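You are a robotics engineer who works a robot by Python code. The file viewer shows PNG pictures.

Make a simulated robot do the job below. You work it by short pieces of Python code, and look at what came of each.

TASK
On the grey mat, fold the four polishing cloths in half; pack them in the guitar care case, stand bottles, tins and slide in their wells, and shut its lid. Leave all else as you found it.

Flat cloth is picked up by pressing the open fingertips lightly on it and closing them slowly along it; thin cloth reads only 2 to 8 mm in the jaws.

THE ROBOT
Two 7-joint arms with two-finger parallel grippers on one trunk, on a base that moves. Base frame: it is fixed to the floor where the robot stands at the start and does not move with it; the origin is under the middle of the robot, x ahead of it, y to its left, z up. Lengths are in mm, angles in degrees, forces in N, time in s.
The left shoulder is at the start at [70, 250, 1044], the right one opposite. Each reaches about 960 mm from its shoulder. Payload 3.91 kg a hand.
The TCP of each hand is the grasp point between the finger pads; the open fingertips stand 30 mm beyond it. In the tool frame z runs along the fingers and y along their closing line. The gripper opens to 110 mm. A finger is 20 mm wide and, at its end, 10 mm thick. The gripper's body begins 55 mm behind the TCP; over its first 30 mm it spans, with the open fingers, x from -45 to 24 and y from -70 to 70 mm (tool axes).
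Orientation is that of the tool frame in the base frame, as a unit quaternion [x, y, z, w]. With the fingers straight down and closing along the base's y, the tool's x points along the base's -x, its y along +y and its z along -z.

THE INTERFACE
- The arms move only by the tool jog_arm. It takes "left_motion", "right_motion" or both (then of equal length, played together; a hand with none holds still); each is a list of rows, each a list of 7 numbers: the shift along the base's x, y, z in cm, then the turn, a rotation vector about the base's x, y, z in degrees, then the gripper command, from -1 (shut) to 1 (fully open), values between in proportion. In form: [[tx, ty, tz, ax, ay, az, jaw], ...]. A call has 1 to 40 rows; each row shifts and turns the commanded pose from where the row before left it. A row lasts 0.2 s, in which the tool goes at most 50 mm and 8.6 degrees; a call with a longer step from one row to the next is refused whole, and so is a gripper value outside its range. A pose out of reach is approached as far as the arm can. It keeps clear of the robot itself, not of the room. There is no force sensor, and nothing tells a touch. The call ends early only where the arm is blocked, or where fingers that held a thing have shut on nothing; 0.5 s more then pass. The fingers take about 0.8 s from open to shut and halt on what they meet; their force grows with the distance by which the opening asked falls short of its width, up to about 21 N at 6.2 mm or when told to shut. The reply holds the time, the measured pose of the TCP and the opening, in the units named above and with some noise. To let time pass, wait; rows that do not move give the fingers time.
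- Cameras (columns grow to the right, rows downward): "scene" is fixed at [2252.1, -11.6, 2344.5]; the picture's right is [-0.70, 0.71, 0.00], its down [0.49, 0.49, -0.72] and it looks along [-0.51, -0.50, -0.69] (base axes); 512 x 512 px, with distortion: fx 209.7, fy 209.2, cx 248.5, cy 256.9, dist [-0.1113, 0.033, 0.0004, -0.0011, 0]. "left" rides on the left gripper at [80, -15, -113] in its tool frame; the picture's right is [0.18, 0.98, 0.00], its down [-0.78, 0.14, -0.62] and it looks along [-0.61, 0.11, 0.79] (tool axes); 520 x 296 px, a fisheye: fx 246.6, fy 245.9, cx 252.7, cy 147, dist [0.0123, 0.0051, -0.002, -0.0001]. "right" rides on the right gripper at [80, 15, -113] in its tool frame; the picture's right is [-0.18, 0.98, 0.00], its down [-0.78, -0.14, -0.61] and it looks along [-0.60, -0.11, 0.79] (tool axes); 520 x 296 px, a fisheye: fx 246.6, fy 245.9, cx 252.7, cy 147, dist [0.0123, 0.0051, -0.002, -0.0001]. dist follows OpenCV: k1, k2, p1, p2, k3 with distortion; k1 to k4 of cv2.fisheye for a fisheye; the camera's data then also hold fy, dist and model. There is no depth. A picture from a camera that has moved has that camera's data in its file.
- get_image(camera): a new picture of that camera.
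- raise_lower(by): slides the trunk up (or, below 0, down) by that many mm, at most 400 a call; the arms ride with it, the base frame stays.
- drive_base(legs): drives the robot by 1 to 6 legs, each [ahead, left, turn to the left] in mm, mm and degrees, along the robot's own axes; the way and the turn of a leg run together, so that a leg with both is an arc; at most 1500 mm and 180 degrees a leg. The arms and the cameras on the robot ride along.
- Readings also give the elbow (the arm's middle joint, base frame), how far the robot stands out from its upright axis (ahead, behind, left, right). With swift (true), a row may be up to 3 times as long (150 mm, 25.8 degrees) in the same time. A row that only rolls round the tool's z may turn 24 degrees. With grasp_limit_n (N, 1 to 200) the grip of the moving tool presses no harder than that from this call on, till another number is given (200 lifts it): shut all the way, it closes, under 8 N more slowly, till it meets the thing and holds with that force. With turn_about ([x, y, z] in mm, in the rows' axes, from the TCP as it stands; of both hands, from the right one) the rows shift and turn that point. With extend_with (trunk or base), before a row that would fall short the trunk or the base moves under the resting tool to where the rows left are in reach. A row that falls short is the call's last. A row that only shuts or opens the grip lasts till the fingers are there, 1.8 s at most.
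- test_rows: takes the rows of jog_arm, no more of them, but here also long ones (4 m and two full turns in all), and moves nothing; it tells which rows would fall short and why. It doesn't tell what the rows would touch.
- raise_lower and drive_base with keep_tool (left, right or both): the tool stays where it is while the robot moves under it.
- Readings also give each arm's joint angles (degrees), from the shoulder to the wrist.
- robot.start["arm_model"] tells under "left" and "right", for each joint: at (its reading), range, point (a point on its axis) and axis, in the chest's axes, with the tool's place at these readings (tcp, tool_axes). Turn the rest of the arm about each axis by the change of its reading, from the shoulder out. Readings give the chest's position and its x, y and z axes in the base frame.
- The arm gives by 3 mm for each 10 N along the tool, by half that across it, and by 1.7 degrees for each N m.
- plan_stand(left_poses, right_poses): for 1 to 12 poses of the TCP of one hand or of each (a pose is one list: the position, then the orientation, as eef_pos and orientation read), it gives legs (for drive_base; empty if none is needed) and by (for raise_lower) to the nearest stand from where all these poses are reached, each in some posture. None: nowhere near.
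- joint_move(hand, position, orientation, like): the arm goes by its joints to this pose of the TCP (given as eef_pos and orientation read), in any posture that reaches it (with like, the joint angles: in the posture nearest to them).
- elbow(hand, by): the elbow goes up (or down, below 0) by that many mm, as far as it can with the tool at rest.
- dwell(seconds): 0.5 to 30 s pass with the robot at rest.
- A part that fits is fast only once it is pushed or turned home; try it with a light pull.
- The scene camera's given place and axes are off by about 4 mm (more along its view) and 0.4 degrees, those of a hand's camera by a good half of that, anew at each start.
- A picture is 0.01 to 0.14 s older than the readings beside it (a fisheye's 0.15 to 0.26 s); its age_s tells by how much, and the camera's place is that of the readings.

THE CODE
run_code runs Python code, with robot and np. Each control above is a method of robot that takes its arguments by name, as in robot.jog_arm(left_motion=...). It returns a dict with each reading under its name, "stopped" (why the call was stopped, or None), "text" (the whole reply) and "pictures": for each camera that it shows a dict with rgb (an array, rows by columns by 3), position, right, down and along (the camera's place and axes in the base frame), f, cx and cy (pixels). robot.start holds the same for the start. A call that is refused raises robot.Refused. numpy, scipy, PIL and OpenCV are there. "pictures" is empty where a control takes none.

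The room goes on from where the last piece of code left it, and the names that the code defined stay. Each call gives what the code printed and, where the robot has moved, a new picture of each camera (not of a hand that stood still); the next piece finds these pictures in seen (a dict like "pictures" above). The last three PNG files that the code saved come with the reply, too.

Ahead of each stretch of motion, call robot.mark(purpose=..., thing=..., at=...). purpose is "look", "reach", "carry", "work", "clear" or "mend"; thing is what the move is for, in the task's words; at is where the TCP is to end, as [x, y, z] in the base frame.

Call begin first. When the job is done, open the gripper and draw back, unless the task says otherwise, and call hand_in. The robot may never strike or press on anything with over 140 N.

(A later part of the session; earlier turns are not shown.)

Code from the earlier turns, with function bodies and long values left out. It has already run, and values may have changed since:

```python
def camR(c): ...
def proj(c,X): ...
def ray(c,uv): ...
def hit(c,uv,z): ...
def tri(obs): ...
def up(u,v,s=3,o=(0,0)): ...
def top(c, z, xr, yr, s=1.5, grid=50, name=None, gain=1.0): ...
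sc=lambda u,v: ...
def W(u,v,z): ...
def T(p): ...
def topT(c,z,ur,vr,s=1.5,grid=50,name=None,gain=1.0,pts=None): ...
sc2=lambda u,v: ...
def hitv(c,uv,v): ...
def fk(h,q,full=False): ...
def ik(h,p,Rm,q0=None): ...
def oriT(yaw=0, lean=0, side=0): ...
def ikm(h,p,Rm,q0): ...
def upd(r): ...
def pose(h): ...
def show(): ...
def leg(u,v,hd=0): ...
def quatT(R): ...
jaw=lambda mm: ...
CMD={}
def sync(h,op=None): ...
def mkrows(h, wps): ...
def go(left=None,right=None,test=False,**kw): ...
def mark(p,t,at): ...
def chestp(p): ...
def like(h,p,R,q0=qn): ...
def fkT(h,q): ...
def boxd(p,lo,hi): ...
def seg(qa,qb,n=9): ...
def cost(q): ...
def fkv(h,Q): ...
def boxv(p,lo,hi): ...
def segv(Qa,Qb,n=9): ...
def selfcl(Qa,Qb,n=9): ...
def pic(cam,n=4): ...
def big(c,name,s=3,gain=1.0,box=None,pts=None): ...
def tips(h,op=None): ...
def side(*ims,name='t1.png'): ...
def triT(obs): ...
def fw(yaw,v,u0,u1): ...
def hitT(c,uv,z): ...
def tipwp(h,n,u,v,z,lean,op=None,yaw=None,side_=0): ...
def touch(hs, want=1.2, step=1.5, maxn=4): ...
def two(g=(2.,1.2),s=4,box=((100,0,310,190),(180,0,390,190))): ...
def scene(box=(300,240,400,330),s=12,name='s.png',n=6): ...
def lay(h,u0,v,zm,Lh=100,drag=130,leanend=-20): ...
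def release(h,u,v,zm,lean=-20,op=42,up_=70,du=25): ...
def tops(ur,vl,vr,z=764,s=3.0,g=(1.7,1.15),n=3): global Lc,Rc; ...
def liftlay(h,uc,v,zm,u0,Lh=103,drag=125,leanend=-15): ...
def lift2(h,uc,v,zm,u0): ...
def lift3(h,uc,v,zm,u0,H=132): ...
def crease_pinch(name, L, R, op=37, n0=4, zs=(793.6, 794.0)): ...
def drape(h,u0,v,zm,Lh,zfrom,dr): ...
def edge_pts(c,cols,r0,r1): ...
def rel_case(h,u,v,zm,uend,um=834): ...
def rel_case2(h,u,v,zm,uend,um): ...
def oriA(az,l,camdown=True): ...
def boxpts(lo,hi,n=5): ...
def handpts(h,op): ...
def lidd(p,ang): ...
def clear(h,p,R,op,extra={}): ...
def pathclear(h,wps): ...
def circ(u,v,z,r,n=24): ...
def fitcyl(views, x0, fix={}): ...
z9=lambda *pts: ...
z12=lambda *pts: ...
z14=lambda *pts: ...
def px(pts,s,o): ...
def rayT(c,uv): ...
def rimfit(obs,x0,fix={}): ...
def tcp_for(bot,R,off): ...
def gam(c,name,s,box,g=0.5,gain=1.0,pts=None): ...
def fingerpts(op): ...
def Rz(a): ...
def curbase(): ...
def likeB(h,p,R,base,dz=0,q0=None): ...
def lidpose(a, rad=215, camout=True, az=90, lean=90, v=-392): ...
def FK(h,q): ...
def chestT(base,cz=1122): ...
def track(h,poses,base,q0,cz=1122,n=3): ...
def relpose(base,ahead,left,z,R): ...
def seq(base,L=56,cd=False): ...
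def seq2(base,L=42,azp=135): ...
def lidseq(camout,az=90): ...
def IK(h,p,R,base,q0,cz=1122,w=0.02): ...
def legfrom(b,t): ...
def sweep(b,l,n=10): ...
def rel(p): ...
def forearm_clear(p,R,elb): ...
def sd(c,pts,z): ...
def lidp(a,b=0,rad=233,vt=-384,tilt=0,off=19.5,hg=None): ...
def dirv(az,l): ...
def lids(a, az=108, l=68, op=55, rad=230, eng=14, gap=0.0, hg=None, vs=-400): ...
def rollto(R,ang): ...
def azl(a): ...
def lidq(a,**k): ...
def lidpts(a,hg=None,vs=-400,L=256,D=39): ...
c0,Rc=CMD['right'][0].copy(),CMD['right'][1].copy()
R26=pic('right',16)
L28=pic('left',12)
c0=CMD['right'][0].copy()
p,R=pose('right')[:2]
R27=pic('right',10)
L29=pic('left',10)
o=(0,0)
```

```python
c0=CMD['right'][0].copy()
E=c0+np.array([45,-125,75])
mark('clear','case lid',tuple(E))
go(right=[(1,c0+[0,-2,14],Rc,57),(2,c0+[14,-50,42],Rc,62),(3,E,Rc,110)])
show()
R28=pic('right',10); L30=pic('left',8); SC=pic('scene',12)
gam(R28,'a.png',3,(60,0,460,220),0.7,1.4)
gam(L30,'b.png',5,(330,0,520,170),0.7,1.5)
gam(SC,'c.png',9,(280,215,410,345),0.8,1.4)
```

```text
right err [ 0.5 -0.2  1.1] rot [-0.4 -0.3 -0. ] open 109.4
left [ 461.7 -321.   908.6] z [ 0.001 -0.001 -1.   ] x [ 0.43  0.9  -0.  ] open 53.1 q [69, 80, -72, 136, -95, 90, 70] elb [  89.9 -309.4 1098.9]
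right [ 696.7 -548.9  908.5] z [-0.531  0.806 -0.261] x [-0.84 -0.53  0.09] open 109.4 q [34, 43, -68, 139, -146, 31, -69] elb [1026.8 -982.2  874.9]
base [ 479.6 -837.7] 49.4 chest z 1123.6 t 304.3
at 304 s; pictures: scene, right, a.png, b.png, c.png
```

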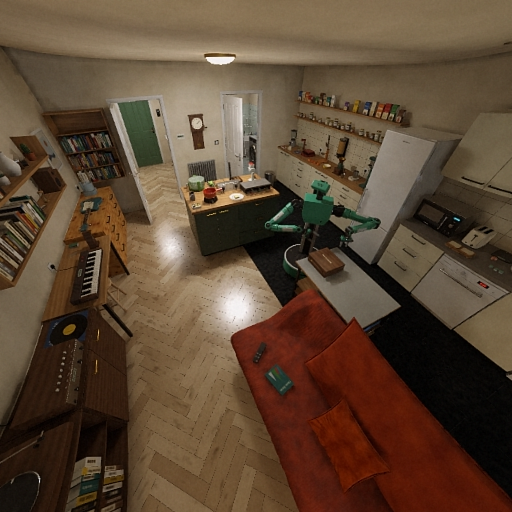

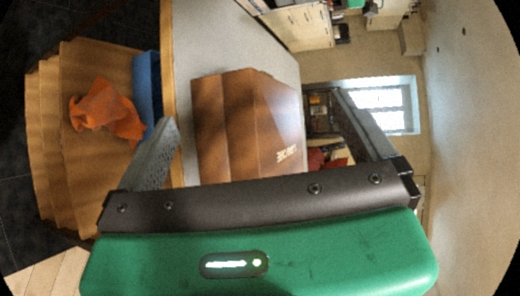

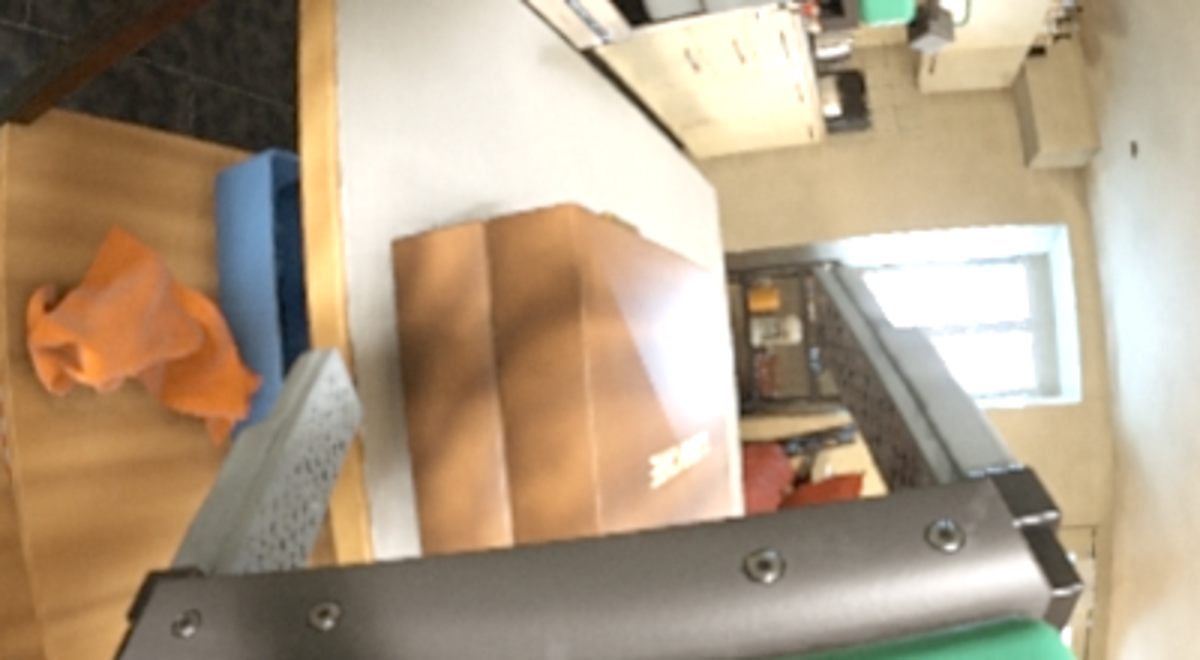

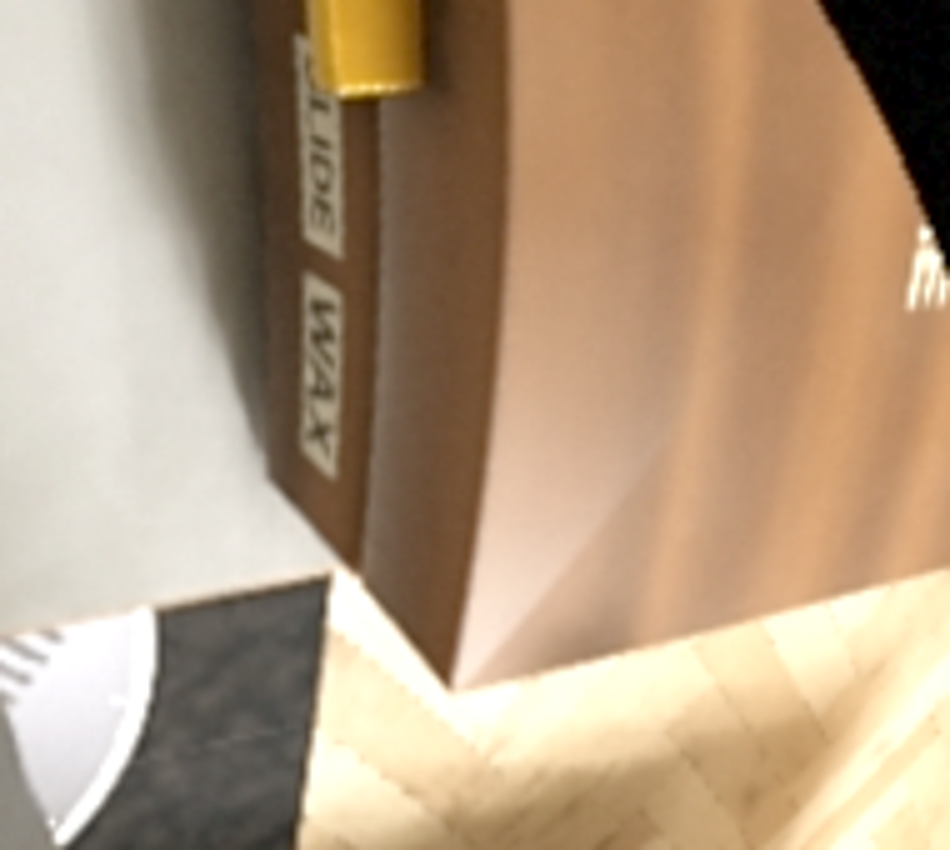

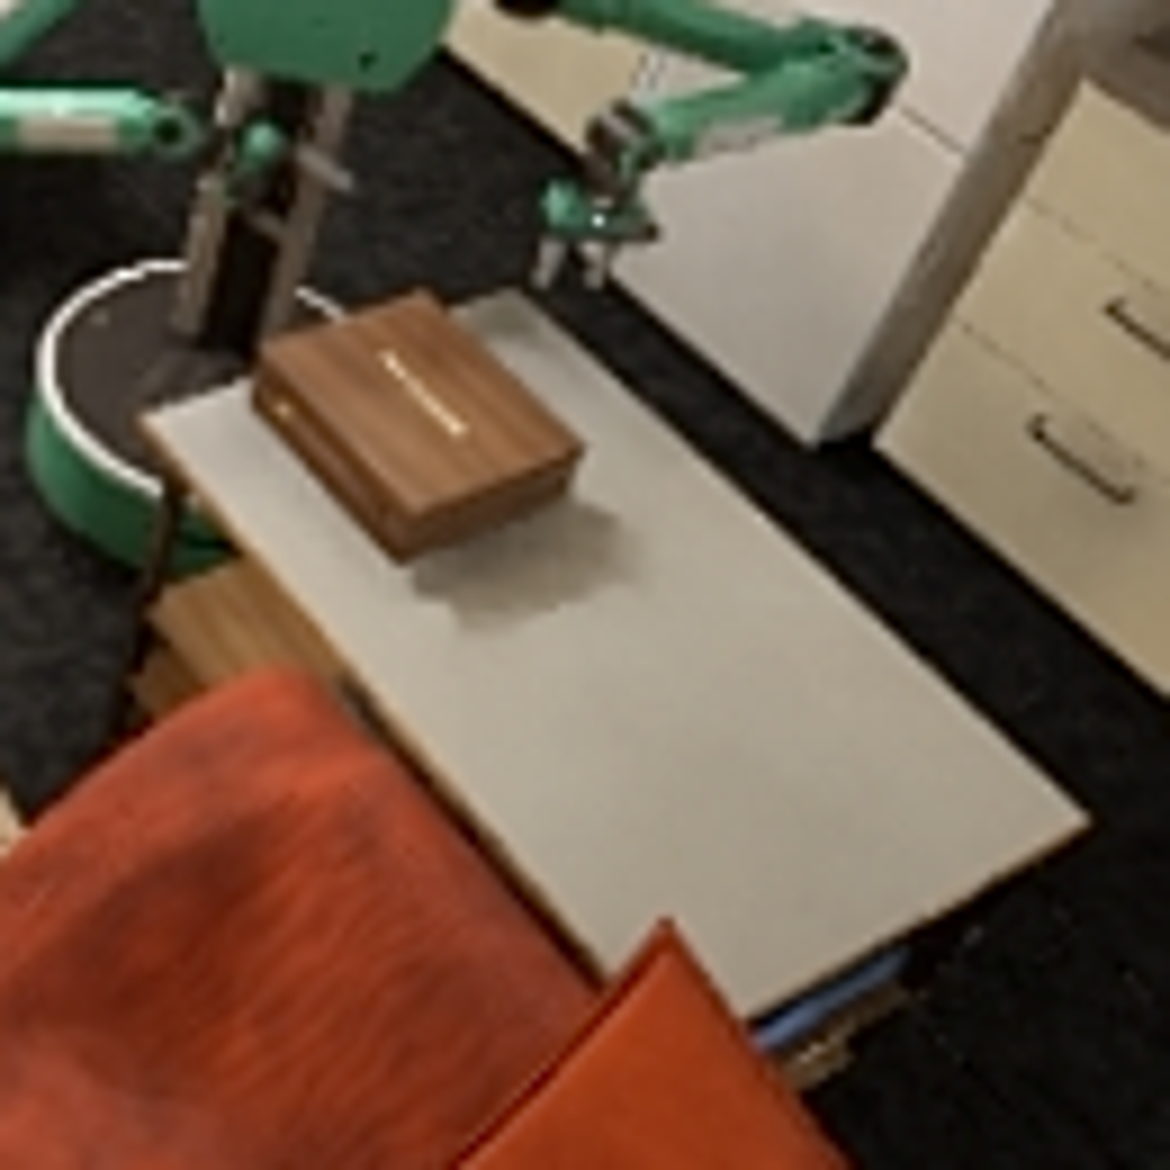

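Request:
hand_in()

```text
Handed in.
```

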